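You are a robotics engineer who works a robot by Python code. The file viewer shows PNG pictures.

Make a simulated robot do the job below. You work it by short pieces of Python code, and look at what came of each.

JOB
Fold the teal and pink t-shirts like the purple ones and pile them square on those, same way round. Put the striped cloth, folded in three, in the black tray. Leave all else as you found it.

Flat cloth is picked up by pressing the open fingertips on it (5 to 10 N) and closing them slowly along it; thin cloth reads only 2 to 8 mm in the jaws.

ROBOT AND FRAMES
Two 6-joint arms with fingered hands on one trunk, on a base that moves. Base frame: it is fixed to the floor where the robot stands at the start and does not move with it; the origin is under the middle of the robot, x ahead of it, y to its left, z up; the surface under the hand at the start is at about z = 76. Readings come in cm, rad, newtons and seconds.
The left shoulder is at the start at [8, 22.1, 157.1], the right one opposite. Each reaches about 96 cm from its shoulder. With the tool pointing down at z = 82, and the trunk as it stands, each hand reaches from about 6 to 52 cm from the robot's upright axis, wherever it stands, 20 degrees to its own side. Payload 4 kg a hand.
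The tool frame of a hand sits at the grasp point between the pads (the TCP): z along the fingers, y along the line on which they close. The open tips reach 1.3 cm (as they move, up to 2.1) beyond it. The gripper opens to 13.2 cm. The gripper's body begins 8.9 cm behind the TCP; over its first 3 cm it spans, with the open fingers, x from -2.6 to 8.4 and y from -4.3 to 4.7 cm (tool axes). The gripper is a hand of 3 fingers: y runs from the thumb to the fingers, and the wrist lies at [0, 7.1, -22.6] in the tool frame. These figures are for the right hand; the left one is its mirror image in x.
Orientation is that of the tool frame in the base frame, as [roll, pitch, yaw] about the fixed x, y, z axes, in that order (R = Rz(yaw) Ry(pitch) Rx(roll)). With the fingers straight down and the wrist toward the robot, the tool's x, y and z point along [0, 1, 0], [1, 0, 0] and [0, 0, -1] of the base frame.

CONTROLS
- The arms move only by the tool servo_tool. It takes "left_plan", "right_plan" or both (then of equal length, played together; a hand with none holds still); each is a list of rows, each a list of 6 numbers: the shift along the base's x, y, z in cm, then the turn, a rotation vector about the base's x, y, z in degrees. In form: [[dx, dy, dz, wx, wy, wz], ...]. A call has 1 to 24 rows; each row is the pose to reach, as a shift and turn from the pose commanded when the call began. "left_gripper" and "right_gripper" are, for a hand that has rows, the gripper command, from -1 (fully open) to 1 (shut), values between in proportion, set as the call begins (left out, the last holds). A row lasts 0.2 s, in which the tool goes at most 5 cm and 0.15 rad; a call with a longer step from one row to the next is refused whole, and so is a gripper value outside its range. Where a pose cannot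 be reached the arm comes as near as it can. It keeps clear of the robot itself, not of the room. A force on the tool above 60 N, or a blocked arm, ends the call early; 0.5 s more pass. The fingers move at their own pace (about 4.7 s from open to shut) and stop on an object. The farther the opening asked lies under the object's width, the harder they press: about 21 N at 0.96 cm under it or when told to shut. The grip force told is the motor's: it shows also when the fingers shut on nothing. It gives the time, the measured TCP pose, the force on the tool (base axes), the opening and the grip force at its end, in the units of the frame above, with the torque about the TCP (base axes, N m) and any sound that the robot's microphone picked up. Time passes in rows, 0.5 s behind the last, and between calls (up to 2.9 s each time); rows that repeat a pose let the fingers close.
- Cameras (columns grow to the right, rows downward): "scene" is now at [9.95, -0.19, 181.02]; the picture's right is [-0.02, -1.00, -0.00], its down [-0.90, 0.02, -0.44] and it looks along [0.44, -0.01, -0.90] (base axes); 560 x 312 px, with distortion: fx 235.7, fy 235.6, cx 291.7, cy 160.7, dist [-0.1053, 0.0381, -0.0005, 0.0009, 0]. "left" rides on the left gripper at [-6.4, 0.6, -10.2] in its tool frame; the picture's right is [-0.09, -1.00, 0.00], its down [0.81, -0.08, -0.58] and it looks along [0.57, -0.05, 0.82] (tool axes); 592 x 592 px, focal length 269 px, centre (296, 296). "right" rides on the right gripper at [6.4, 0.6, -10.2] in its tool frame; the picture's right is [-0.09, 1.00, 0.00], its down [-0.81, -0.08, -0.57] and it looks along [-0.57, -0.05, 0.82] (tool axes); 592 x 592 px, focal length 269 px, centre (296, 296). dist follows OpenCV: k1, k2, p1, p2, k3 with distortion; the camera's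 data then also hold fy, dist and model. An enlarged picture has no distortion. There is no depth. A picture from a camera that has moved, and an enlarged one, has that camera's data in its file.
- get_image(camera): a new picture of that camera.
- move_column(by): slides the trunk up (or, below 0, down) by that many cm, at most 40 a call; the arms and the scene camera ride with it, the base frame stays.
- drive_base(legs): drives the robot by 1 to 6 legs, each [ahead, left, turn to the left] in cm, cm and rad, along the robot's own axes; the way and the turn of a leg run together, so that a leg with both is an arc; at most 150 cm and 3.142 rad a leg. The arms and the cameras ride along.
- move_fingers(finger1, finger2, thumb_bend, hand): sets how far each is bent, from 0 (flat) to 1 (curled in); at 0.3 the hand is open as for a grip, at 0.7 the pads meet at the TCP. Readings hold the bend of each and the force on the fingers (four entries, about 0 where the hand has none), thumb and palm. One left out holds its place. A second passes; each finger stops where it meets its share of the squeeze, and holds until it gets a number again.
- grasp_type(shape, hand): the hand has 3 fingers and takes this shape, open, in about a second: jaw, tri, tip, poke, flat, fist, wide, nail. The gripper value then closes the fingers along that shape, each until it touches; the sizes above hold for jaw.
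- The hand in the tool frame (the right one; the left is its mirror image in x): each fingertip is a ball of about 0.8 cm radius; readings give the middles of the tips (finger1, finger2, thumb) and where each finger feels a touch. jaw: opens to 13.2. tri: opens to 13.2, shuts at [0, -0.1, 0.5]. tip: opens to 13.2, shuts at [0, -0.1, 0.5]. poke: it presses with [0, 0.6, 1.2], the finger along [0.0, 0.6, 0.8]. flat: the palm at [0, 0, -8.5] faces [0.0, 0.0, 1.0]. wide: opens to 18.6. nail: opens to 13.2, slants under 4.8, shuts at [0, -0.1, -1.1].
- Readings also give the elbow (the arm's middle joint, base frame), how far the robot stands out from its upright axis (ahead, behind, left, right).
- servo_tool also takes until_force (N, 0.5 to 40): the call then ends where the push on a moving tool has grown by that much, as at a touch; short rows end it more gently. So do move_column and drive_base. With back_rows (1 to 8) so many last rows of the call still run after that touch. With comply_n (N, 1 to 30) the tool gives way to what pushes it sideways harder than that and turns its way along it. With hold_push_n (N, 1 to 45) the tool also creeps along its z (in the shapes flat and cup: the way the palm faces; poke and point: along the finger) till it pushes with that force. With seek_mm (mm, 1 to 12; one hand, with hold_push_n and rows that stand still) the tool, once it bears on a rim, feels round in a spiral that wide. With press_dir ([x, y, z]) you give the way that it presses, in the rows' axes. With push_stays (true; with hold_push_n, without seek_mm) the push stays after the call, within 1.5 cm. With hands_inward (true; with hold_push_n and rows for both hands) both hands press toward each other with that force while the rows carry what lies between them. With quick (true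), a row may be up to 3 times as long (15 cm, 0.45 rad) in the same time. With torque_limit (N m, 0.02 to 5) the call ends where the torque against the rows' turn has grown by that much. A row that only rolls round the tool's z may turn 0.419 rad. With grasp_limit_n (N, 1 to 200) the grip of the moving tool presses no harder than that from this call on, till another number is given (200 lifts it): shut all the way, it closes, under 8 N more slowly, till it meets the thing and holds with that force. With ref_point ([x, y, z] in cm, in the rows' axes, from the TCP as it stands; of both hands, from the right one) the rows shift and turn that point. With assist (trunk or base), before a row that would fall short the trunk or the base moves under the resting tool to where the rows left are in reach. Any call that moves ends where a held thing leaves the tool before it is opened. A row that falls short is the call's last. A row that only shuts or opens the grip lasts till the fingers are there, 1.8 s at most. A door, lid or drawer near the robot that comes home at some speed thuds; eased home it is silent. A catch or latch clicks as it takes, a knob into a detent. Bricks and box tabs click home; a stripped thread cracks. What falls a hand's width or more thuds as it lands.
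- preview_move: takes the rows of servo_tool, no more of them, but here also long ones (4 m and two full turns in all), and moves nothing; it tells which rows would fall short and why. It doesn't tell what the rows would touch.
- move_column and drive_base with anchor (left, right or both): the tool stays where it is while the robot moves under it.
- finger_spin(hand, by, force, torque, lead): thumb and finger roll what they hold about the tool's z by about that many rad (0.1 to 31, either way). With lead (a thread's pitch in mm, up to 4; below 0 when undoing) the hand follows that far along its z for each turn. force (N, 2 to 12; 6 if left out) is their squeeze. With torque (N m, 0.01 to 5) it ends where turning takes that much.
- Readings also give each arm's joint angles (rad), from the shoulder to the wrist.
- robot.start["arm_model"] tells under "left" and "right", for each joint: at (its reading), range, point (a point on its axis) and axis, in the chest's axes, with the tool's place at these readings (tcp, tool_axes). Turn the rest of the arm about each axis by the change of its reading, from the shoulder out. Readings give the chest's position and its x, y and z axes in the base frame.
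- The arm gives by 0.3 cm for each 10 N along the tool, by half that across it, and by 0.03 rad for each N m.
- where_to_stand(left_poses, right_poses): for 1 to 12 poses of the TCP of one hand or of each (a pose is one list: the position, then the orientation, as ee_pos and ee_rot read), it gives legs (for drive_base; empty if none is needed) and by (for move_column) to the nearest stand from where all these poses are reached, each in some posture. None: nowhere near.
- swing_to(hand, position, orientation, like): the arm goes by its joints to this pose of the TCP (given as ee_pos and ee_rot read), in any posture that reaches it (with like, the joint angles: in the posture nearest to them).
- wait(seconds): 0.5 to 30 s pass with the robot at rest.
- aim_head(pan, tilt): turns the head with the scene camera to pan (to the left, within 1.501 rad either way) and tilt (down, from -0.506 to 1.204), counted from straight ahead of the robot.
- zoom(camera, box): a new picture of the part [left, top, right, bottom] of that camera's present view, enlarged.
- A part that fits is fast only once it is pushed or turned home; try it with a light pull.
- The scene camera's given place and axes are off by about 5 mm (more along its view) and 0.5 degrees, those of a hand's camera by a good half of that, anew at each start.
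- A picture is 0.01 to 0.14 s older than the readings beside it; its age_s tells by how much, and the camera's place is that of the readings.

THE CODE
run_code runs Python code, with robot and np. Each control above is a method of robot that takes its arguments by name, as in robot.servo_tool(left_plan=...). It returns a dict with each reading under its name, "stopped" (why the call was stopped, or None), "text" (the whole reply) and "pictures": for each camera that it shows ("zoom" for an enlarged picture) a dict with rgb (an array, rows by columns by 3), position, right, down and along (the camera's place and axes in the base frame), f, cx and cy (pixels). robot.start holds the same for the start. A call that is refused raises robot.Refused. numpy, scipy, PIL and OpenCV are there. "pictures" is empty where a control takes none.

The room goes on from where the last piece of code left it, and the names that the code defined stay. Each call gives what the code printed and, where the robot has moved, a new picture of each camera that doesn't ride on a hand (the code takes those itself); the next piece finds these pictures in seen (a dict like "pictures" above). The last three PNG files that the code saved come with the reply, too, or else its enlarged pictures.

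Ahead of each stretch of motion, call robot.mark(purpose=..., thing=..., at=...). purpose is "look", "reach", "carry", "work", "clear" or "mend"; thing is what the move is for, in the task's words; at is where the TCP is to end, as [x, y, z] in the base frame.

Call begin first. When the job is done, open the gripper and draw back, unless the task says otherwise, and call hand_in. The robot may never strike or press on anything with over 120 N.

Request:
begin()

```text
The code runs in /workdir/runs/start0.
time: 0.0
left_ee_pos: [53.45, 18.84, 88.36]
left_ee_rot: [-3.14, 0.0, 1.571]
left_force: [0.0, 0.0, 0.0]
left_ft_torque: [0.0, 0.0, 0.0]
left_gripper_width: 13.19
left_finger_force: 0.1
left_shape: jaw
left_bend: [0.3, 0.3, 0.3]
left_finger forces: [0.0, 0.0, 0.0, 0.1, 0.0, 0.0]
left_fingertips: [[-1.29, 7.41, 0.43], [1.2, 7.49, 0.58], [-0.01, -7.58, 0.43]]
left_joint angles: [-0.061, 0.501, 0.0, 0.733, 0.042, -1.929, 0.063]
left_elbow: [29.3, 20.8, 126.0]
right_ee_pos: [50.64, -25.51, 88.36]
right_ee_rot: [3.14, 0.002, 1.571]
right_force: [0.0, 0.0, 0.0]
right_ft_torque: [0.0, 0.0, 0.0]
right_gripper_width: 13.19
right_finger_force: 0.1
right_shape: jaw
right_bend: [0.3, 0.3, 0.3]
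right_finger forces: [0.1, 0.1, 0.0, 0.0, 0.0, 0.0]
right_fingertips: [[1.2, 7.4, 0.53], [-1.19, 7.4, 0.45], [-0.01, -7.49, 0.43]]
right_joint angles: [0.068, 0.38, 0.0, 0.929, -0.049, -2.0, -0.072]
right_elbow: [25.4, -23.3, 123.7]
trunk travel left (down, up): [-82.3, 1.7]
robot x, y, heading: [0.31, -0.35, -0.004]
stands out: [66.0, 29.0, 30.0, 30.0]
chest position: [0.46, -0.03, 157.08]
chest axes: [[1.0, 0.0, -0.003], [0.0, 1.0, 0.0002], [0.003, -0.0002, 1.0]]
head pan, tilt: [-0.024, 1.107]
at 0 s; pictures: scene
```

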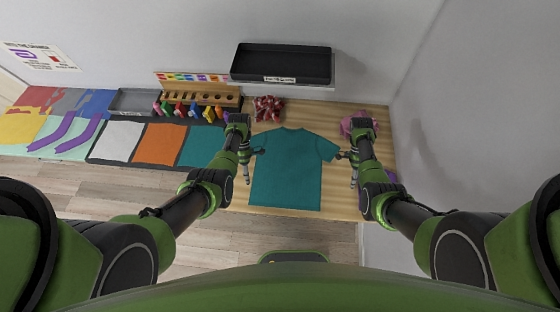

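```python
from PIL import Image
import os
print(os.getcwd())
print(robot.start.keys())
def save(p,name,scale=1):
    im=Image.fromarray(np.asarray(p['rgb']).astype(np.uint8))
    if scale!=1: im=im.resize((int(im.width*scale),int(im.height*scale)),Image.LANCZOS)
    im.save(name)
z=robot.zoom(camera='scene',box=[210,80,420,230])
print(z['text'])
p=z['pictures']['zoom']; print({k:(v if k!='rgb' else v.shape) for k,v in p.items()})
save(p,'z.png')
l=robot.get_image(camera='left')['pictures']['left']; r=robot.get_image(camera='right')['pictures']['right']
print({k:(v if k!='rgb' else v.shape) for k,v in l.items()})
save(l,'l.png',1.5);save(r,'r.png',1.5)
print({k:(v if k!='rgb' else v.shape) for k,v in robot.start['pictures']['scene'].items()})
```

```text
/workdir/runs/start0
dict_keys(['stopped', 'text', 'time', 'left_ee_pos', 'left_ee_rot', 'left_force', 'left_ft_torque', 'left_gripper_width', 'left_finger_force', 'left_shape', 'left_bend', 'left_finger forces', 'left_fingertips', 'left_joint angles', 'left_elbow', 'right_ee_pos', 'right_ee_rot', 'right_force', 'right_ft_torque', 'right_gripper_width', 'right_finger_force', 'right_shape', 'right_bend', 'right_finger forces', 'right_fingertips', 'right_joint angles', 'right_elbow', 'trunk travel left (down, up)', 'robot x, y, heading', 'stands out', 'chest position', 'chest axes', 'head pan, tilt', 'pictures', 'arm_model'])
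2.00 times; it has an f, cx and cy of its own
{'position': array([  9.95,  -0.19, 181.02]), 'right': array([-2.470e-02, -9.997e-01, -1.000e-04]), 'down': array([-0.8955,  0.0222, -0.4444]), 'along': array([ 0.4443, -0.0109, -0.8958]), 'f': 471.5, 'cx': 230.4, 'cy': 167.7, 'age_s': 0.055, 'rgb': (312, 560, 3)}
{'position': array([54.02, 12.44, 98.57]), 'right': array([-0.9958, -0.0921,  0.0017]), 'down': array([-0.0744,  0.8149,  0.5748]), 'along': array([-0.0543,  0.5723, -0.8182]), 'f': 268.7, 'cx': 296.0, 'cy': 296.0, 'age_s': 0.045, 'rgb': (592, 592, 3)}
{'position': array([  9.95,  -0.19, 181.02]), 'right': array([-2.470e-02, -9.997e-01, -1.000e-04]), 'down': array([-0.8955,  0.0222, -0.4444]), 'along': array([ 0.4443, -0.0109, -0.8958]), 'f': 235.7, 'cx': 291.7, 'cy': 160.7, 'fy': 235.6, 'dist': array([-0.1053,  0.0381, -0.0005,  0.0009,  0.    ]), 'model': 'radial', 'age_s': 0.055, 'rgb': (312, 560, 3)}
at 0 s; pictures: z.png, l.png, r.png
```

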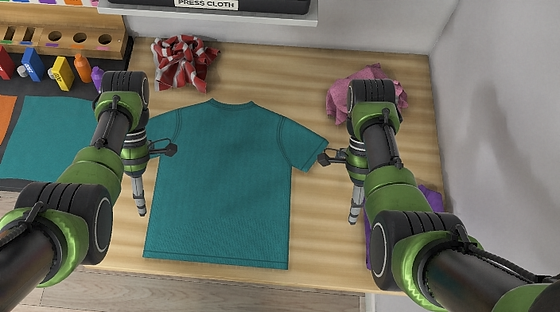

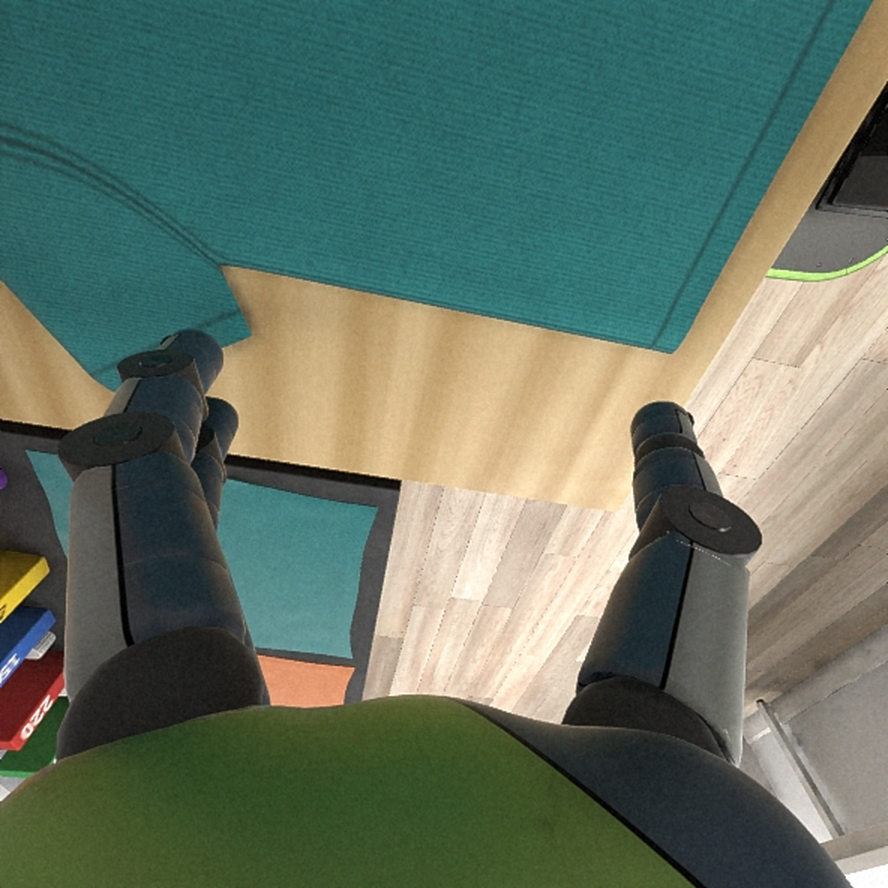

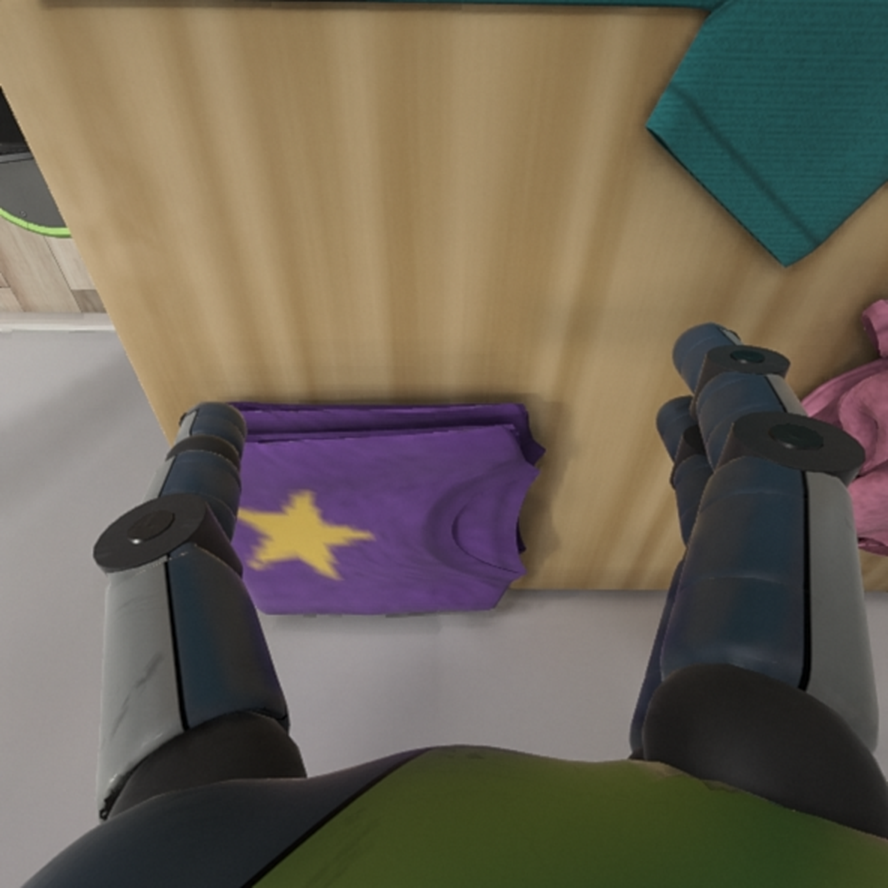

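```python
import cv2
def Z(cam,box,name=None,scale=2):
    p=robot.zoom(camera=cam,box=box)['pictures']['zoom']
    if name: save(p,name,scale)
    return p
za=Z('scene',[220,30,350,100],'a.png')
zb=Z('scene',[230,85,330,140],'b.png')
zc=Z('right',[100,220,420,450],'c.png',1.6)
print(robot.start['arm_model'])
```

```text
{'left': {'at': [-0.06161, 0.50039, 0.0, 0.73269, 0.04241, -1.92859, 0.06248], 'range': [[-1.8675, 1.8675], [-1.15192, 2.16421], [0.0, 0.0], [0.03491, 2.56563], [-2.86234, 2.86234], [-2.00713, 2.00713], [-3.00197, 3.00197]], 'point': [[7.5, 22.11, 10.39], [7.54, 22.11, 0.03], [12.95, 21.78, -9.82], [28.9, 20.79, -30.99], [37.98, 20.23, -38.17], [59.9, 18.88, -45.81], [55.42, 18.88, -51.19]], 'axis': [[-0.003, 0.0002, 1.0], [-0.0616, -0.9981, 0.0], [0.0, 0.0, 0.0], [-0.0616, -0.9981, 0.0], [-0.9427, 0.0582, 0.3286], [-0.0477, -0.9981, 0.04], [0.6395, 0.0003, 0.7688]], 'slides': [False, False, False, False, False, False, False], 'tcp': [52.93, 18.87, -68.4], 'tool_axes': [[-0.0003, 1.0, -0.0001], [1.0, 0.0003, 0.0043], [0.0043, -0.0001, -1.0]]}, 'right': {'at': [0.06842, 0.37996, 0.0, 0.92764, -0.04869, -1.99962, -0.07156], 'range': [[-1.8675, 1.8675], [-1.15192, 2.16421], [0.0, 0.0], [0.03491, 2.56563], [-2.86234, 2.86234], [-2.00713, 2.00713], [-3.00197, 3.00197]], 'point': [[7.5, -22.05, 10.4], [7.54, -22.06, 0.04], [11.73, -22.34, -10.4], [25.02, -23.25, -33.33], [34.6, -23.91, -39.81], [57.02, -25.45, -45.79], [52.56, -25.45, -51.19]], 'axis': [[0.003, -0.0002, -1.0], [-0.0684, -0.9977, 0.0], [0.0, 0.0, 0.0], [-0.0684, -0.9977, 0.0], [0.9641, -0.0661, -0.2573], [-0.0559, -0.9973, 0.0469], [-0.637, -0.0006, -0.7708]], 'slides': [False, False, False, False, False, False, False], 'tcp': [50.12, -25.47, -68.41], 'tool_axes': [[0.0007, 1.0, -0.0014], [1.0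, -0.0007, 0.0075], [0.0075, -0.0014, -1.0]]}}
at 0 s; pictures: a.png, b.png, c.png
```

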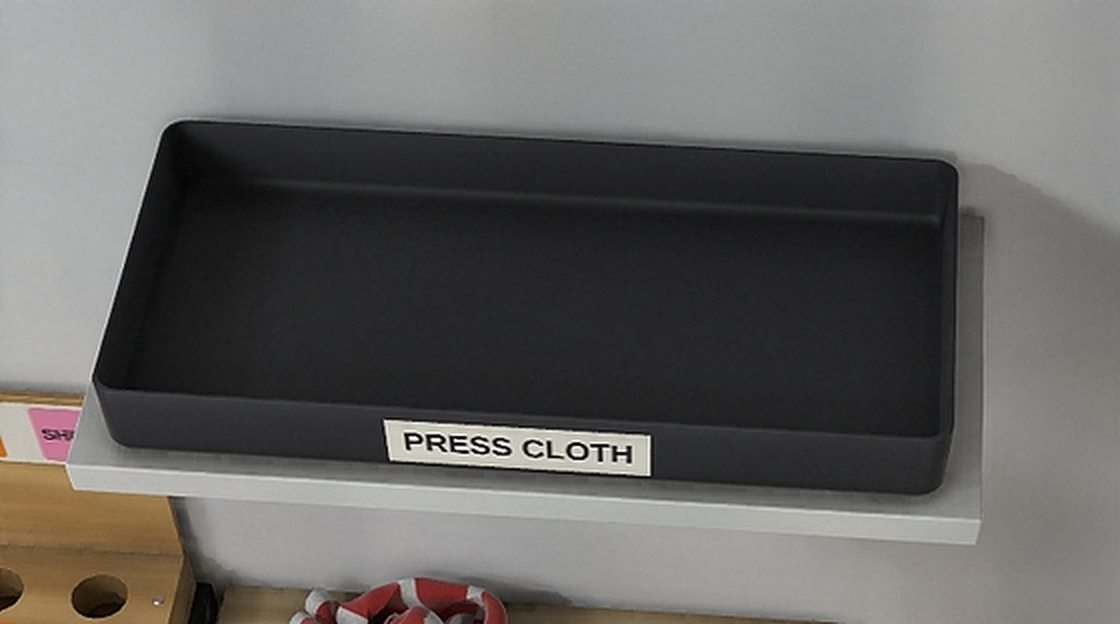

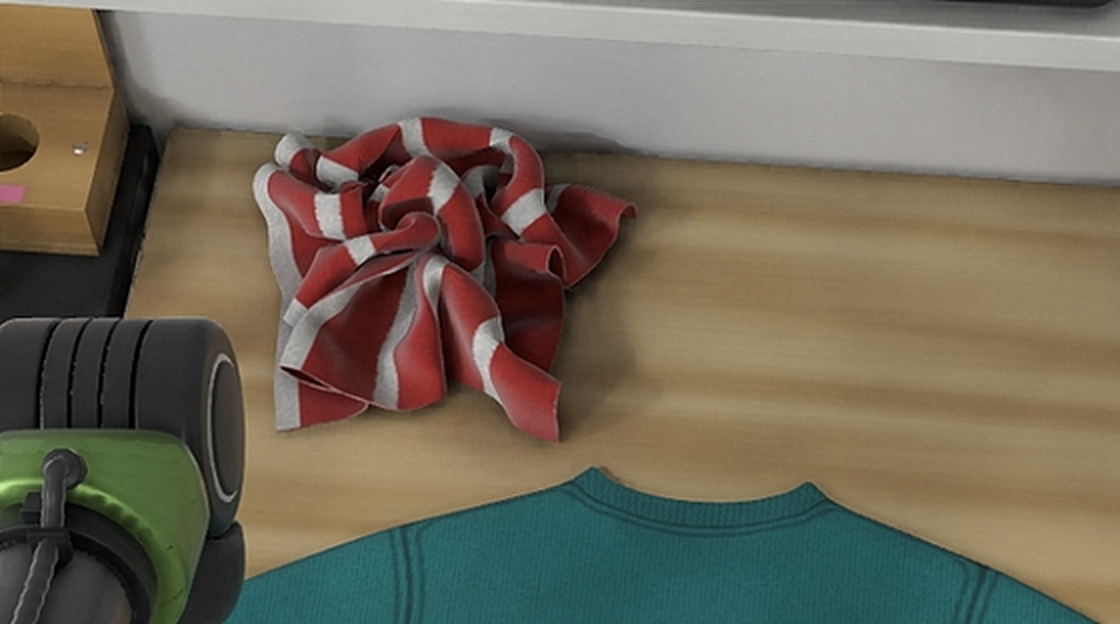

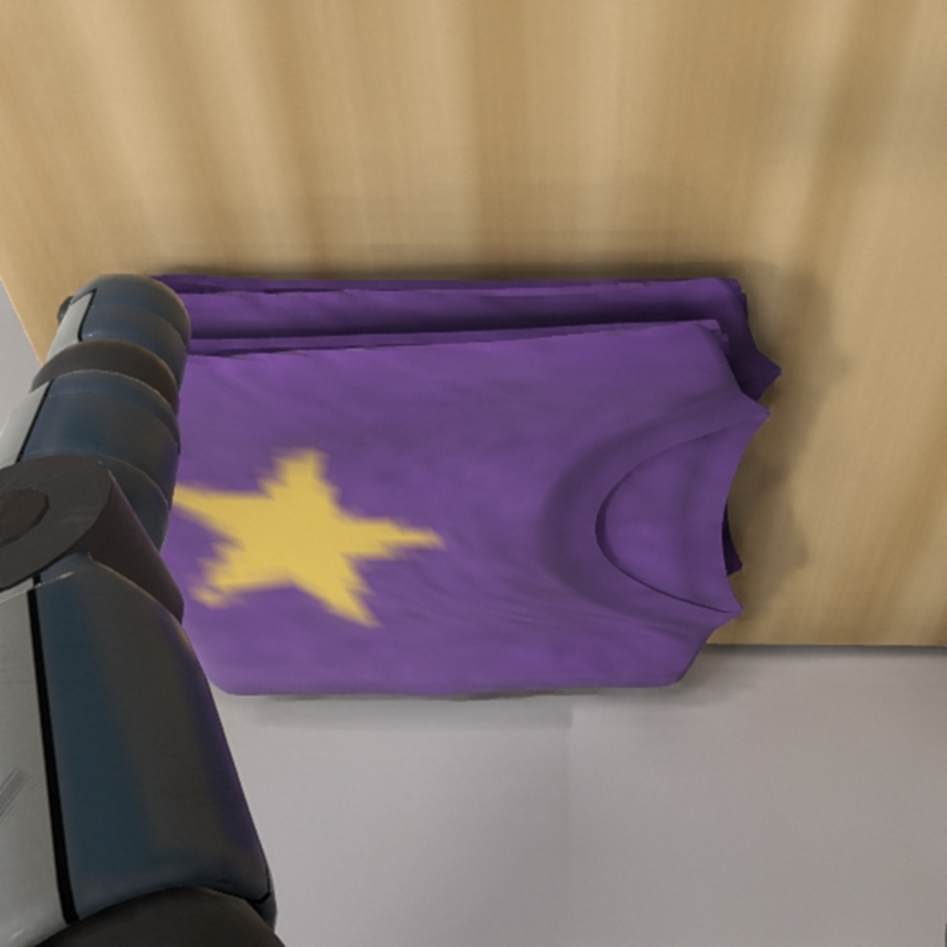

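```python
zd=Z('scene',[225,115,365,220],'a.png')
ze=Z('scene',[320,95,420,200],'b.png')
zf=Z('scene',[0,30,100,85],'c.png')
```

```text
at 0 s; pictures: a.png, b.png, c.png
```

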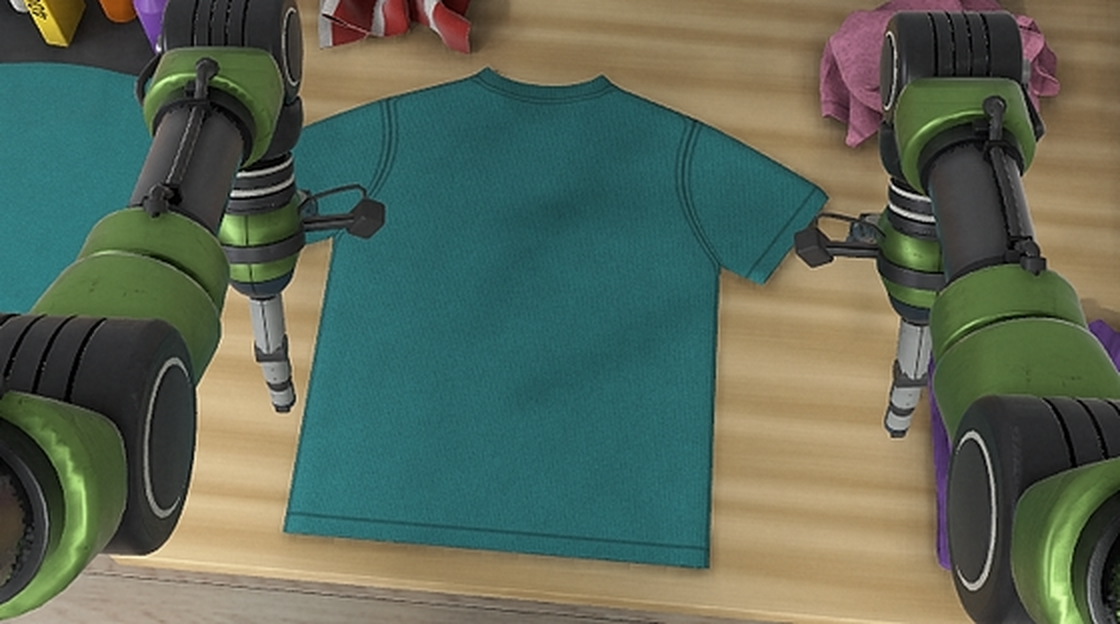

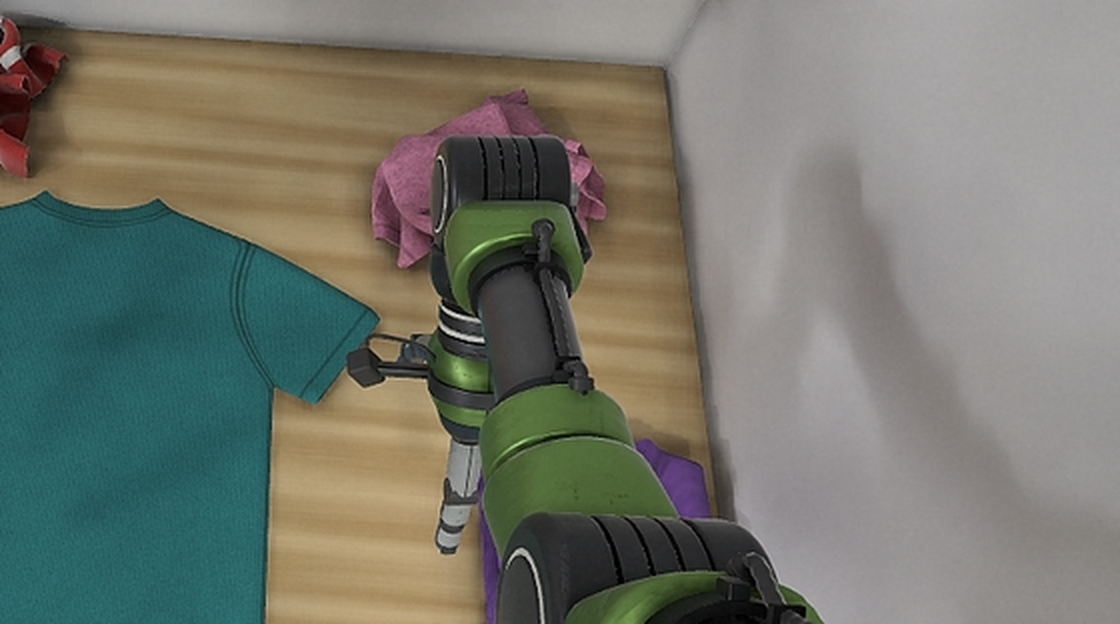

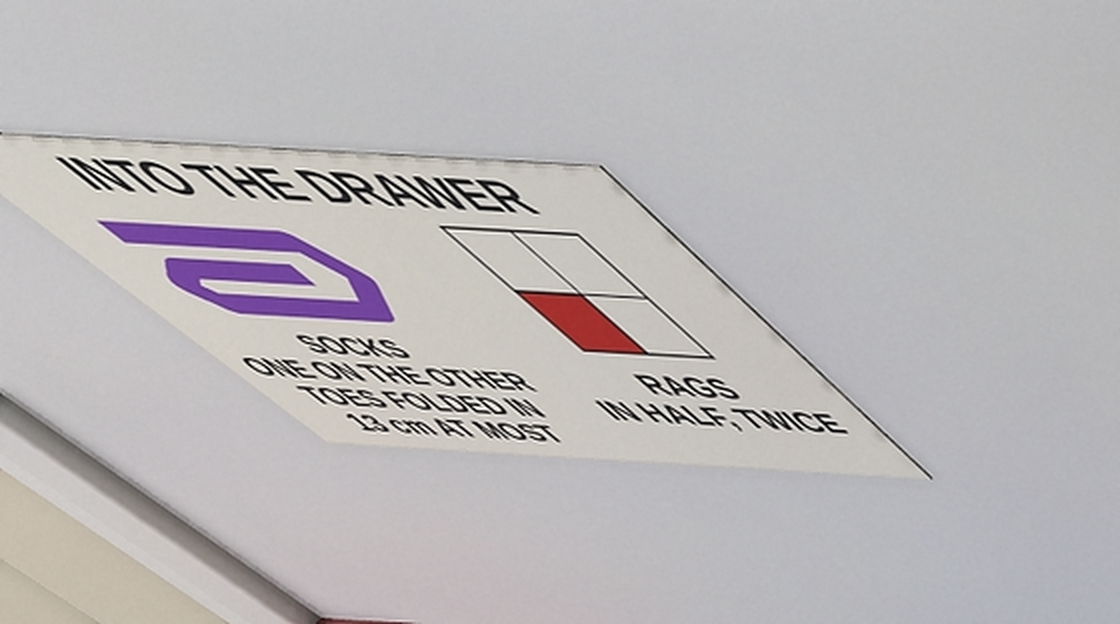

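```python
def proj(p,X):
    X=np.asarray(X,float); d=X-p['position']
    x=d@p['right']/(d@p['along']); y=d@p['down']/(d@p['along'])
    if 'dist' in p and p.get('dist') is not None:
        k1,k2,p1,p2,k3=p['dist']; r2=x*x+y*y; s=1+k1*r2+k2*r2**2+k3*r2**3
        x,y=x*s+2*p1*x*y+p2*(r2+2*x*x), y*s+p1*(r2+2*y*y)+2*p2*x*y
    u=p['f']*x+p['cx']; v=p.get('fy',p['f'])*y+p['cy']
    bad=(d@p['along'])<=0
    return np.stack([np.where(bad,-1e4,u),np.where(bad,-1e4,v)],-1)
def ray(p,u,v):
    if 'dist' in p and p.get('dist') is not None:
        K=np.array([[p['f'],0,p['cx']],[0,p.get('fy',p['f']),p['cy']],[0,0,1]])
        x,y=cv2.undistortPoints(np.array([[[u,v]]],float),K,np.array(p['dist']))[0,0]
    else: x=(u-p['cx'])/p['f']; y=(v-p['cy'])/p['f']
    d=p['along']+x*p['right']+y*p['down']; return d/np.linalg.norm(d)
def hit(p,u,v,z=76,s=1):
    d=ray(p,u/s,v/s); return np.round(p['position']+d*(z-p['position'][2])/d[2],2)
def tri(obs):
    A=np.zeros((3,3));b=np.zeros(3)
    for p,u,v in obs:
        d=ray(p,u,v);M=np.eye(3)-np.outer(d,d);A+=M;b+=M@p['position']
    X=np.linalg.solve(A,b)
    return np.round(X,2),[round(float(np.linalg.norm(np.cross(X-p['position'],ray(p,u,v)))),2) for p,u,v in obs]
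def ortho(ps,name,xr=(25,100),yr=(-60,40),z=76,s=11,grid=5):
    if isinstance(ps,dict): ps=[ps]
    xs=xr[1]-(np.arange(int((xr[1]-xr[0])*s))+.5)/s; ys=yr[1]-(np.arange(int((yr[1]-yr[0])*s))+.5)/s
    Y,X=np.meshgrid(ys,xs); P=np.stack([X,Y,np.full_like(X,z)],-1)
    out=np.zeros(X.shape+(3,),np.uint8)
    for p in ps:
        uv=proj(p,P).astype(np.float32)-0.5
        im=np.asarray(p['rgb']).astype(np.uint8)
        w=cv2.remap(im,uv[...,0],uv[...,1],cv2.INTER_CUBIC)
        m=(uv[...,0]>1)&(uv[...,0]<im.shape[1]-2)&(uv[...,1]>1)&(uv[...,1]<im.shape[0]-2)
        out[m]=w[m]
    raw=out.copy()
    if grid:
        o=out.copy()
        for x in np.arange(np.ceil(xr[0]/grid)*grid,xr[1],grid):
            v=int((xr[1]-x)*s); cv2.line(o,(0,v),(o.shape[1],v),(255,255,255),1)
        for y in np.arange(np.ceil(yr[0]/grid)*grid,yr[1],grid):
            u=int((yr[1]-y)*s); cv2.line(o,(u,0),(u,o.shape[0]),(255,255,255),1)
        out=cv2.addWeighted(o,.3,out,.7,0)
        for x in np.arange(np.ceil(xr[0]/grid)*grid,xr[1],grid):
            v=int((xr[1]-x)*s); cv2.putText(out,'%g'%x,(2,v+4),0,.45,(255,255,0),1,cv2.LINE_AA)
        for y in np.arange(np.ceil(yr[0]/grid)*grid,yr[1],grid):
            u=int((yr[1]-y)*s); cv2.putText(out,'%g'%y,(u-10,12),0,.45,(255,255,0),1,cv2.LINE_AA)
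    if name: Image.fromarray(out).save(name)
    return raw
def tiles(xr=(25,100),yr=(-60,40),z=76,w=112):
    S=robot.get_image(camera='scene')['pictures']['scene']
    c=proj(S,np.array([[x,y,z] for x in np.linspace(*xr,5) for y in np.linspace(*yr,5)]))
    u0,v0=np.clip(c.min(0)-3,0,[560,312]);u1,v1=np.clip(c.max(0)+3,0,[560,312])
    h=w*312/560; ps=[S]
    nu=int(np.ceil((u1-u0)/(w*.85))); nv=int(np.ceil((v1-v0)/(h*.85)))
    for i in range(nu):
        for j in range(nv):
            cu=np.clip(u0+(i+.5)*(u1-u0)/nu,w/2,560-w/2); cv=np.clip(v0+(j+.5)*(v1-v0)/nv,h/2,312-h/2)
            ps.append(robot.zoom(camera='scene',box=[int(cu-w/2),int(cv-h/2),int(cu+w/2),int(cv+h/2)])['pictures']['zoom'])
    return ps
T0=tiles()
ortho(T0,'a.png')
ortho(r,'b.png',xr=(25,80),yr=(-65,-5),s=15)
ortho(l,'c.png',xr=(25,80),yr=(-15,45),s=15)
l0,r0=l,r
```

```text
at 0 s; pictures: a.png, b.png, c.png
```

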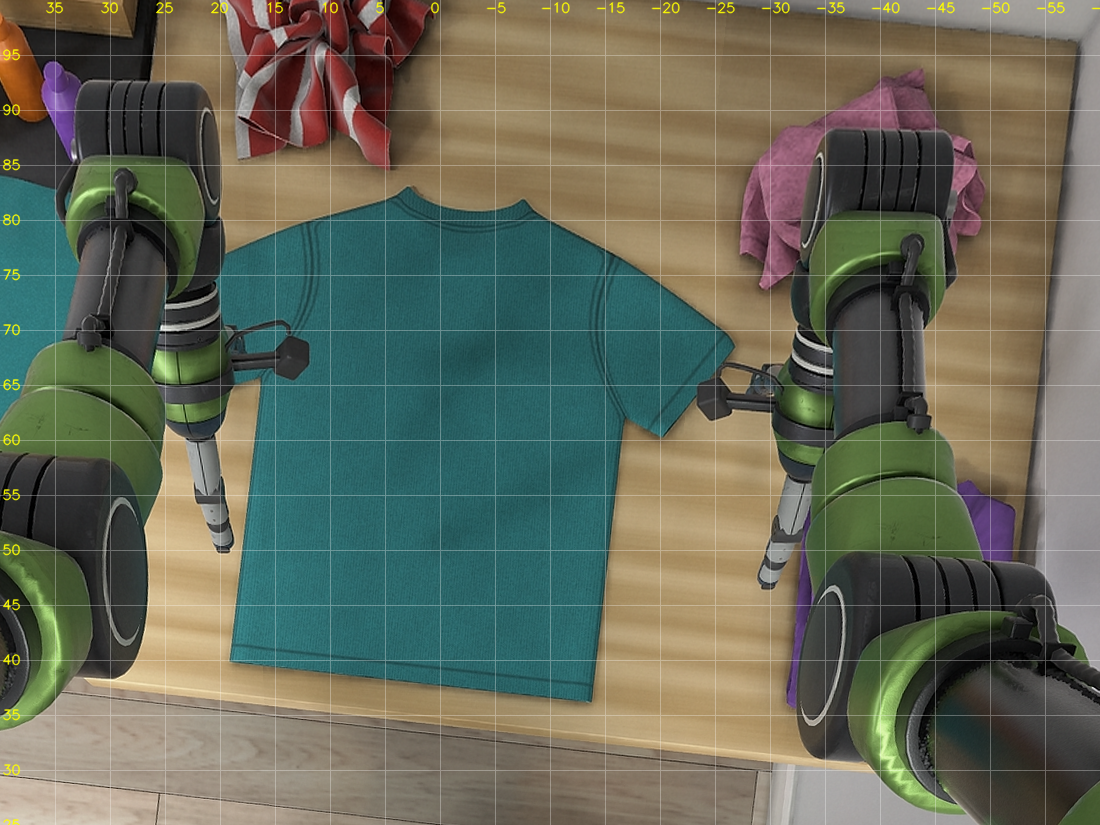

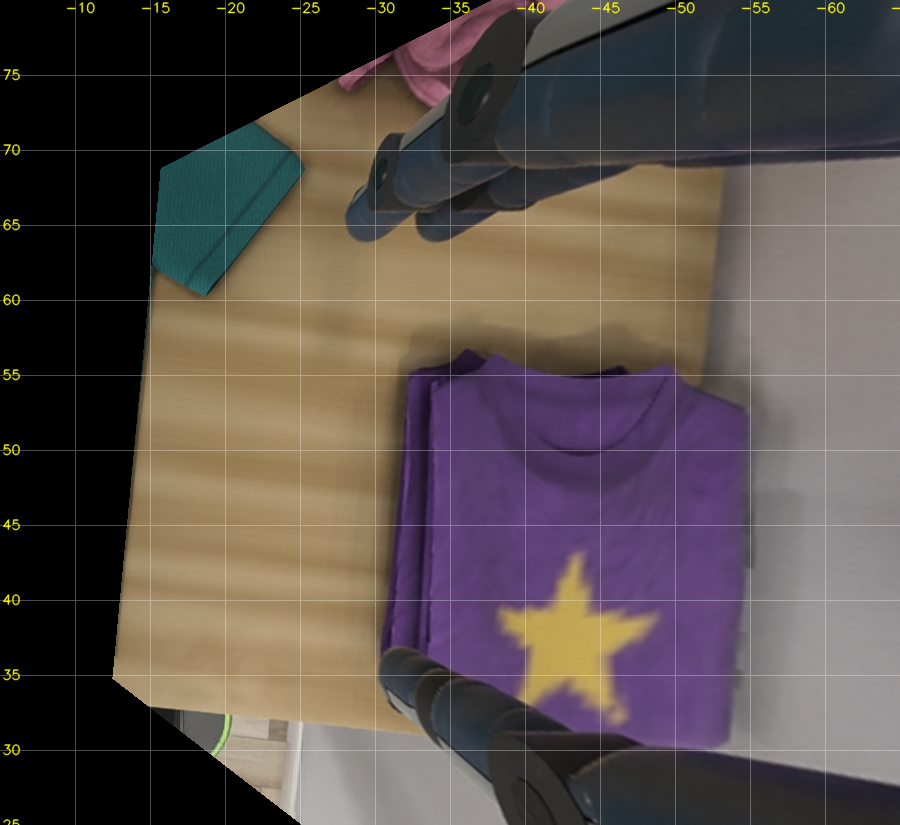

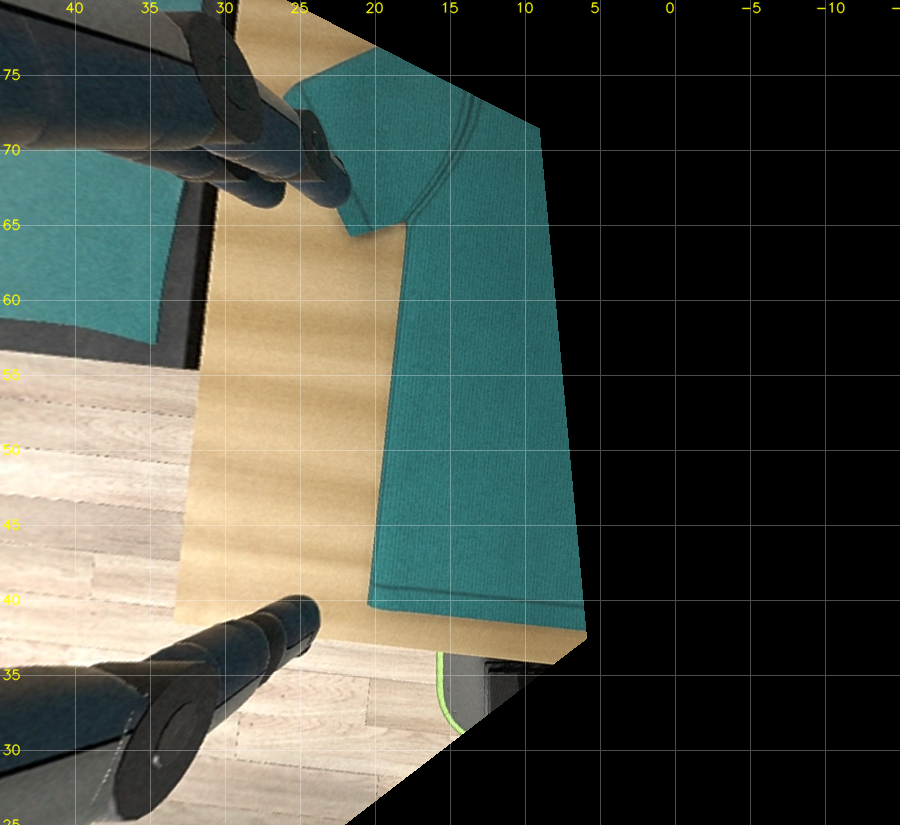

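```python
from scipy.spatial.transform import Rotation as Rot
from scipy.optimize import least_squares
AM=robot.start['arm_model']
ST=robot.start
def fk(hand,q,full=False):
    m=AM[hand]; R=np.eye(3); t=np.zeros(3); pts=[]
    for i in range(7):
        a=np.array(m['axis'][i]); p=np.array(m['point'][i]); pts.append(R@p+t)
        if i==2: continue
        Ri=Rot.from_rotvec(a/np.linalg.norm(a)*(q[i]-m['at'][i])).as_matrix()
        t=R@(p-Ri@p)+t; R=R@Ri
    P=R@np.array(m['tcp'])+t; A=R@np.array(m['tool_axes']).T
    return (P,A,np.array(pts)) if full else (P,A)
def chest(st=None,base=None,dz=0):
    st=st or ST
    C=np.array(st['chest position'],float); A=np.array(st['chest axes']).T
    if base is not None:
        C=np.array([base[0],base[1],157.08]); A=Rot.from_euler('z',base[2]).as_matrix()@np.array(robot.start['chest axes']).T
    return C+[0,0,dz],A
def ik(hand,P,R,ch,q0=None):
    C,A=ch; Pc=A.T@(np.array(P)-C); Rc=A.T@R; m=AM[hand]; idx=[0,1,3,4,5,6]
    lo=np.array(m['range'])[idx,0]; hi=np.array(m['range'])[idx,1]
    q0=np.array(m['at'] if q0 is None else q0,float)
    def f(x):
        q=np.zeros(7); q[idx]=x; p,r=fk(hand,q)
        return np.r_[p-Pc,20*Rot.from_matrix(r@Rc.T).as_rotvec()]
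    s=least_squares(f,np.clip(q0[idx],lo+1e-4,hi-1e-4),bounds=(lo,hi),xtol=1e-5,ftol=1e-5)
    q=np.zeros(7); q[idx]=s.x; pts=fk(hand,q,True)[2]@A.T+C
    return q,np.linalg.norm(s.fun),pts
R0=np.array([[0,1,0],[1,0,0],[0,0,-1.]]).T
def ori(yaw=0,rx=0,ry=0):
    # yaw of tool y from +x (deg), then lean about base x, base y
    return Rot.from_euler('y',ry,degrees=True).as_matrix()@Rot.from_euler('x',rx,degrees=True).as_matrix()@Rot.from_euler('z',yaw,degrees=True).as_matrix()@R0
print(ik('left',ST['left_ee_pos'],ori(),chest()))
for base,dz in [((0.3,-.3,0),-15),((0.3,-.3,0),-25),((10,-.3,0),-20),((10,-.3,0),-30)]:
    print(base,dz)
    for yaw in [-150,-120,-90,-45,0,45,90,120,150]:
        s='';
        for x in range(30,100,5):
            q=None
            for yy in np.linspace(0,yaw,4): q,e,pts=ik('left',[x,15,77],ori(yy),chest(base=base,dz=dz),q)
            s+=' %d'%x if e<0.2 else ' --'
        print('%5d'%yaw,s)
# shelf
print('table back', hit(ze,665,68,76,2),hit(zb,172,128,76,2))
for zz in (100,105,110,115,120):
    print(zz,[hit(za,u,v,zz,2) for u,v in [(985,216),(980,520),(66,465)]])
```

```text
(array([-0.06152179,  0.51922791,  0.        ,  0.69501111,  0.04202268,
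       -1.91107398,  0.06123989]), np.float64(4.716276821918846e-14), array([[  7.99117   ,  22.077922  , 167.451922  ],
       [  8.00008982,  22.07999479, 157.091802  ],
       [ 13.5651115 ,  21.74106471, 147.32879515],
       [ 29.84779252,  20.73228413, 126.41433793],
       [ 38.76916576,  20.1829732 , 119.03728086],
       [ 60.51757339,  18.84560842, 110.91930028],
       [ 56.01445905,  18.84748965, 105.55859138]]))
(0.3, -0.3, 0) -15
 -150  30 35 40 45 50 55 -- -- -- -- -- -- -- --
 -120  30 35 40 45 50 55 60 -- -- -- -- -- -- --
  -90  30 35 40 45 50 55 60 -- -- -- -- -- -- --
  -45  -- -- -- -- -- 55 60 -- -- -- -- -- -- --
    0  -- -- -- -- -- 55 -- -- -- -- -- -- -- --
   45  30 35 40 45 50 55 -- -- -- -- -- -- -- --
   90  30 35 40 45 50 55 -- -- -- -- -- -- -- --
  120  30 35 40 45 50 55 60 -- -- -- -- -- -- --
  150  30 35 40 45 50 55 60 -- -- -- -- -- -- --
(0.3, -0.3, 0) -25
 -150  30 35 40 -- -- -- -- -- -- -- -- -- -- --
 -120  30 35 40 -- -- -- 60 -- -- -- -- -- -- --
  -90  -- -- -- -- -- -- 60 -- 70 -- -- -- -- --
  -45  -- -- -- -- -- -- -- -- -- -- -- -- -- --
    0  -- -- -- -- -- -- -- 65 -- -- -- -- -- --
   45  -- -- -- -- -- -- -- -- -- -- -- -- -- --
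   90  30 35 40 -- -- -- 60 -- -- -- -- -- -- --
  120  30 35 40 -- -- -- 60 -- -- -- -- -- -- --
  150  30 35 40 -- -- -- 60 -- -- -- -- -- -- --
(10, -0.3, 0) -20
 -150  30 35 40 45 50 55 -- 65 70 -- -- -- -- --
 -120  30 35 40 45 50 55 60 65 70 -- -- -- -- --
  -90  -- -- 40 45 50 55 60 65 70 -- -- -- -- --
  -45  -- -- -- -- -- -- -- -- 70 -- -- -- -- --
    0  -- -- -- -- -- -- -- -- 70 -- -- -- -- --
   45  30 -- -- -- -- -- -- 65 70 -- -- -- -- --
   90  30 35 40 45 50 55 60 65 70 -- -- -- -- --
  120  30 35 40 45 50 55 60 65 70 -- -- -- -- --
  150  30 35 40 45 50 55 60 65 70 -- -- 85 -- --
(10, -0.3, 0) -30
 -150  30 35 40 -- -- -- -- -- -- -- -- -- -- --
 -120  -- 35 40 -- -- -- -- -- -- -- -- -- -- --
  -90  -- -- -- -- -- -- -- -- -- -- -- -- -- --
  -45  -- -- -- -- -- -- -- -- -- -- -- -- -- --
    0  -- -- -- -- -- -- -- -- -- -- -- -- -- --
   45  -- -- -- -- -- -- -- -- -- -- -- -- -- --
   90  30 35 40 -- -- -- -- -- -- -- -- -- -- --
  120  30 35 40 -- -- -- -- -- -- -- -- -- -- --
  150  -- 35 40 -- -- -- -- -- -- -- -- -- 90 --
table back [ 96.03 -58.12  76.  ] [104.92  24.73  76.  ]
100 [array([110.93, -24.71, 100.  ]), array([ 86.82, -21.83, 100.  ]), array([ 92.11,  28.58, 100.  ])]
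105 [array([104.69, -23.2 , 105.  ]), array([ 82.08, -20.5 , 105.  ]), array([ 87.04,  26.8 , 105.  ])]
110 [array([ 98.46, -21.69, 110.  ]), array([ 77.33, -19.16, 110.  ]), array([ 81.97,  25.03, 110.  ])]
115 [array([ 92.23, -20.17, 115.  ]), array([ 72.59, -17.83, 115.  ]), array([ 76.9 ,  23.25, 115.  ])]
120 [array([ 86.  , -18.66, 120.  ]), array([ 67.85, -16.49, 120.  ]), array([ 71.83,  21.48, 120.  ])]
at 0 s; pictures: none, as the robot has not moved
```

```python
def rv(a,t): a=np.array(a,float); return Rot.from_rotvec(a/np.linalg.norm(a)*t).as_matrix()
def ang(a,u,v):
    a=a/np.linalg.norm(a); u=u-a*(a@u); v=v-a*(a@v); return np.arctan2(a@np.cross(u,v),u@v)
def wrap(x): return (x+np.pi)%(2*np.pi)-np.pi
def aik(hand,P,R,ch):
    C,A=ch; Pc=A.T@(np.array(P,float)-C); Rc=A.T@R; m=AM[hand]
    ax=np.array(m['axis'],float); pt=np.array(m['point'],float); at=np.array(m['at']); T=np.array(m['tool_axes']).T
    U,_,V=np.linalg.svd(T); T=U@V
    Rg=Rc@T.T; W=Pc+Rg@(pt[5]-np.array(m['tcp'])); S=pt[1]
    d0=ang(ax[0],pt[5]-S,W-S); R1=rv(ax[0],d0); Wl=R1.T@(W-S)
    u=pt[3]-S; f=pt[5]-pt[3]; a,b,c=np.linalg.norm(u),np.linalg.norm(f),np.linalg.norm(Wl)
    over=c-(a+b)
    e=np.arccos(np.clip((c*c-a*a-b*b)/(2*a*b),-1,1)); d3=e-ang(ax[3],u,f)
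    d1=ang(ax[1],u+rv(ax[3],d3)@f,Wl)
    R3=R1@rv(ax[1],d1)@rv(ax[3],d3); Rw=R3.T@Rg
    a4,a5,a6=[ax[i]/np.linalg.norm(ax[i]) for i in (4,5,6)]
    t=Rw@a6; be=np.arccos(np.clip(a4@t,-1,1)); b0=ang(a5,a4,a6); sols=[]
    for sg in (np.sign(b0),-np.sign(b0)):
        d5=sg*be-b0; d4=ang(a4,rv(a5,d5)@a6,t); Rr=(rv(a4,d4)@rv(a5,d5)).T@Rw
        d6=ang(a6,a5,Rr@a5)
        q=wrap(at+np.array([d0,d1,0,d3,d4,d5,d6])); rg=np.array(m['range'])
        mg=np.minimum(q-rg[:,0],rg[:,1]-q); mg[2]=9
        if over>0: mg[3]=-over/10
        sols.append((q,mg))
    E=A@(S+R1@rv(ax[1],d1)@u)+C
    return sols,E,A@W+C
print(aik('left',ST['left_ee_pos'],ori(),chest()))
def rmap(hand,base,dz,y,leans=(0,-15,-30),yaws=(-135,-90,-45,0,45,90,135),z=77):
  for ry in leans:
    print(hand,base,dz,'lean',ry)
    for yaw in yaws:
        s=''
        for x in range(30,100,5):
            so,E,W=aik(hand,[x,y,z],ori(yaw,0,ry),chest(base=base,dz=dz)); mg=so[0][1]
            s+=' %d'%x if mg.min()>0.02 else ' j%d'%np.argmin(mg)
        print('%5d'%yaw,s)
print(ori(0,0,-15)[:,2])
rmap('left',(10,0,0),-10,15); rmap('left',(10,0,0),-20,15)
```

```text
([(array([-0.06152206,  0.51922676,  0.        ,  0.6950165 ,  0.04202272,
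       -1.91107981,  0.06124023]), array([1.80597794, 1.64498324, 9.        , 0.6601065 , 2.82031728,
       0.09605019, 2.94072977])), (array([-0.06152206,  0.51922676,  0.        ,  0.6950165 , -3.09947563,
        1.91106299, -3.08036124]), array([ 1.80597794,  1.64498324,  9.        ,  0.6601065 , -0.23713563,
        0.09606701, -0.07839124]))], array([ 29.84775699,  20.73227965, 126.41431267]), array([ 60.5176032 ,  18.84560169, 110.91940392]))
[ 0.25881905  0.         -0.96592583]
left (10, 0, 0) -10 lean 0
 -135  30 35 40 45 50 55 60 65 70 75 j3 j3 j3 j3
  -90  30 35 40 45 50 55 60 65 j3 j3 j3 j3 j3 j3
  -45  j5 j5 j5 j5 j5 55 60 65 j3 j3 j3 j3 j3 j3
    0  j5 j5 j5 j5 j5 j5 60 j3 j3 j3 j3 j3 j3 j3
   45  30 35 40 45 50 55 60 65 j3 j3 j3 j3 j3 j3
   90  30 35 40 45 50 55 60 65 70 j3 j3 j3 j3 j3
  135  30 35 40 45 50 55 60 65 70 75 j3 j3 j3 j3
left (10, 0, 0) -10 lean -15
 -135  30 35 40 45 50 55 60 65 70 75 j3 j3 j3 j3
  -90  30 35 40 45 50 55 60 65 70 j3 j3 j3 j3 j3
  -45  30 35 40 45 50 55 60 65 70 j3 j3 j3 j3 j3
    0  30 35 40 45 50 55 60 65 70 j3 j3 j3 j3 j3
   45  30 35 40 45 50 55 60 65 70 j3 j3 j3 j3 j3
   90  30 35 40 45 50 55 60 65 70 75 j3 j3 j3 j3
  135  30 35 40 45 50 55 60 65 70 75 80 j3 j3 j3
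left (10, 0, 0) -10 lean -30
 -135  30 35 40 45 50 55 60 65 70 75 80 j3 j3 j3
  -90  30 35 40 45 50 55 60 65 70 75 j3 j3 j3 j3
  -45  30 35 40 45 50 55 60 65 70 75 j3 j3 j3 j3
    0  30 35 40 45 50 55 60 65 70 75 j3 j3 j3 j3
   45  30 35 40 45 50 55 60 65 70 75 j3 j3 j3 j3
   90  30 35 40 45 50 55 60 65 70 75 80 j3 j3 j3
  135  j0 35 40 45 50 55 60 65 70 75 80 j3 j3 j3
left (10, 0, 0) -20 lean 0
 -135  30 35 40 45 50 55 60 65 70 75 80 j3 j3 j3
  -90  j5 j5 j5 45 50 55 60 65 70 75 j3 j3 j3 j3
  -45  j5 j5 j5 j5 j5 j5 j5 j5 70 j3 j3 j3 j3 j3
    0  j5 j5 j5 j5 j5 j5 j5 j5 j5 j3 j3 j3 j3 j3
   45  30 j5 j5 j5 j5 j5 j5 j5 70 j3 j3 j3 j3 j3
   90  30 35 40 45 50 55 60 65 70 75 j3 j3 j3 j3
  135  30 35 40 45 50 55 60 65 70 75 80 j3 j3 j3
left (10, 0, 0) -20 lean -15
 -135  30 35 40 45 50 55 60 65 70 75 80 85 j3 j3
  -90  j5 35 40 45 50 55 60 65 70 75 80 j3 j3 j3
  -45  j5 j5 j5 j5 j5 j5 j5 65 70 75 j3 j3 j3 j3
    0  30 j5 j5 j5 j5 j5 j5 j5 70 75 j3 j3 j3 j3
   45  30 35 40 45 50 55 60 65 70 75 80 j3 j3 j3
   90  30 35 40 45 50 55 60 65 70 75 80 j3 j3 j3
  135  30 35 40 45 50 55 60 65 70 75 80 85 j3 j3
left (10, 0, 0) -20 lean -30
 -135  j5 35 40 45 50 55 60 65 70 75 80 85 j3 j3
  -90  j5 35 40 45 50 55 60 65 70 75 80 85 j3 j3
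  -45  30 35 40 45 50 55 60 65 70 75 80 j3 j3 j3
    0  30 35 40 45 50 55 60 65 70 75 80 j3 j3 j3
   45  30 35 40 45 50 55 60 65 70 75 80 85 j3 j3
   90  30 35 40 45 50 55 60 65 70 75 80 85 j3 j3
  135  j0 35 40 45 50 55 60 65 70 75 80 85 90 j3
at 0 s; pictures: none, as the robot has not moved
```

```python
z1=Z('left',[440,20,592,220],'a.png',1.4)
z2=Z('right',[0,30,150,250],'b.png',1.4)
z3=Z('scene',[200,195,400,290],'c.png',2)
for zz in (15,20,25,30,35,40):
    print(zz,hit(l0,800,278,zz,1.5),hit(l0,818,207,zz,1.5),hit(r0,50,235,zz,1.5),hit(robot.start['pictures']['scene'],293,250,zz))
```

```text
15 [-17.63  24.76  15.  ] [-13.62  12.99  15.  ] [-22.48 -23.52  15.  ] [25.43 -1.41 15.  ]
20 [-13.35  24.02  20.  ] [-9.58 12.96 20.  ] [-18.07 -23.25  20.  ] [24.96 -1.37 20.  ]
25 [-9.06 23.29 25.  ] [-5.53 12.93 25.  ] [-13.66 -22.99  25.  ] [24.49 -1.33 25.  ]
30 [-4.77 22.55 30.  ] [-1.48 12.9  30.  ] [ -9.25 -22.72  30.  ] [24.03 -1.3  30.  ]
35 [-0.48 21.81 35.  ] [ 2.56 12.86 35.  ] [ -4.85 -22.45  35.  ] [23.56 -1.26 35.  ]
40 [ 3.8  21.08 40.  ] [ 6.61 12.83 40.  ] [ -0.44 -22.18  40.  ] [23.1  -1.22 40.  ]
at 0 s; pictures: a.png, b.png, c.png
```

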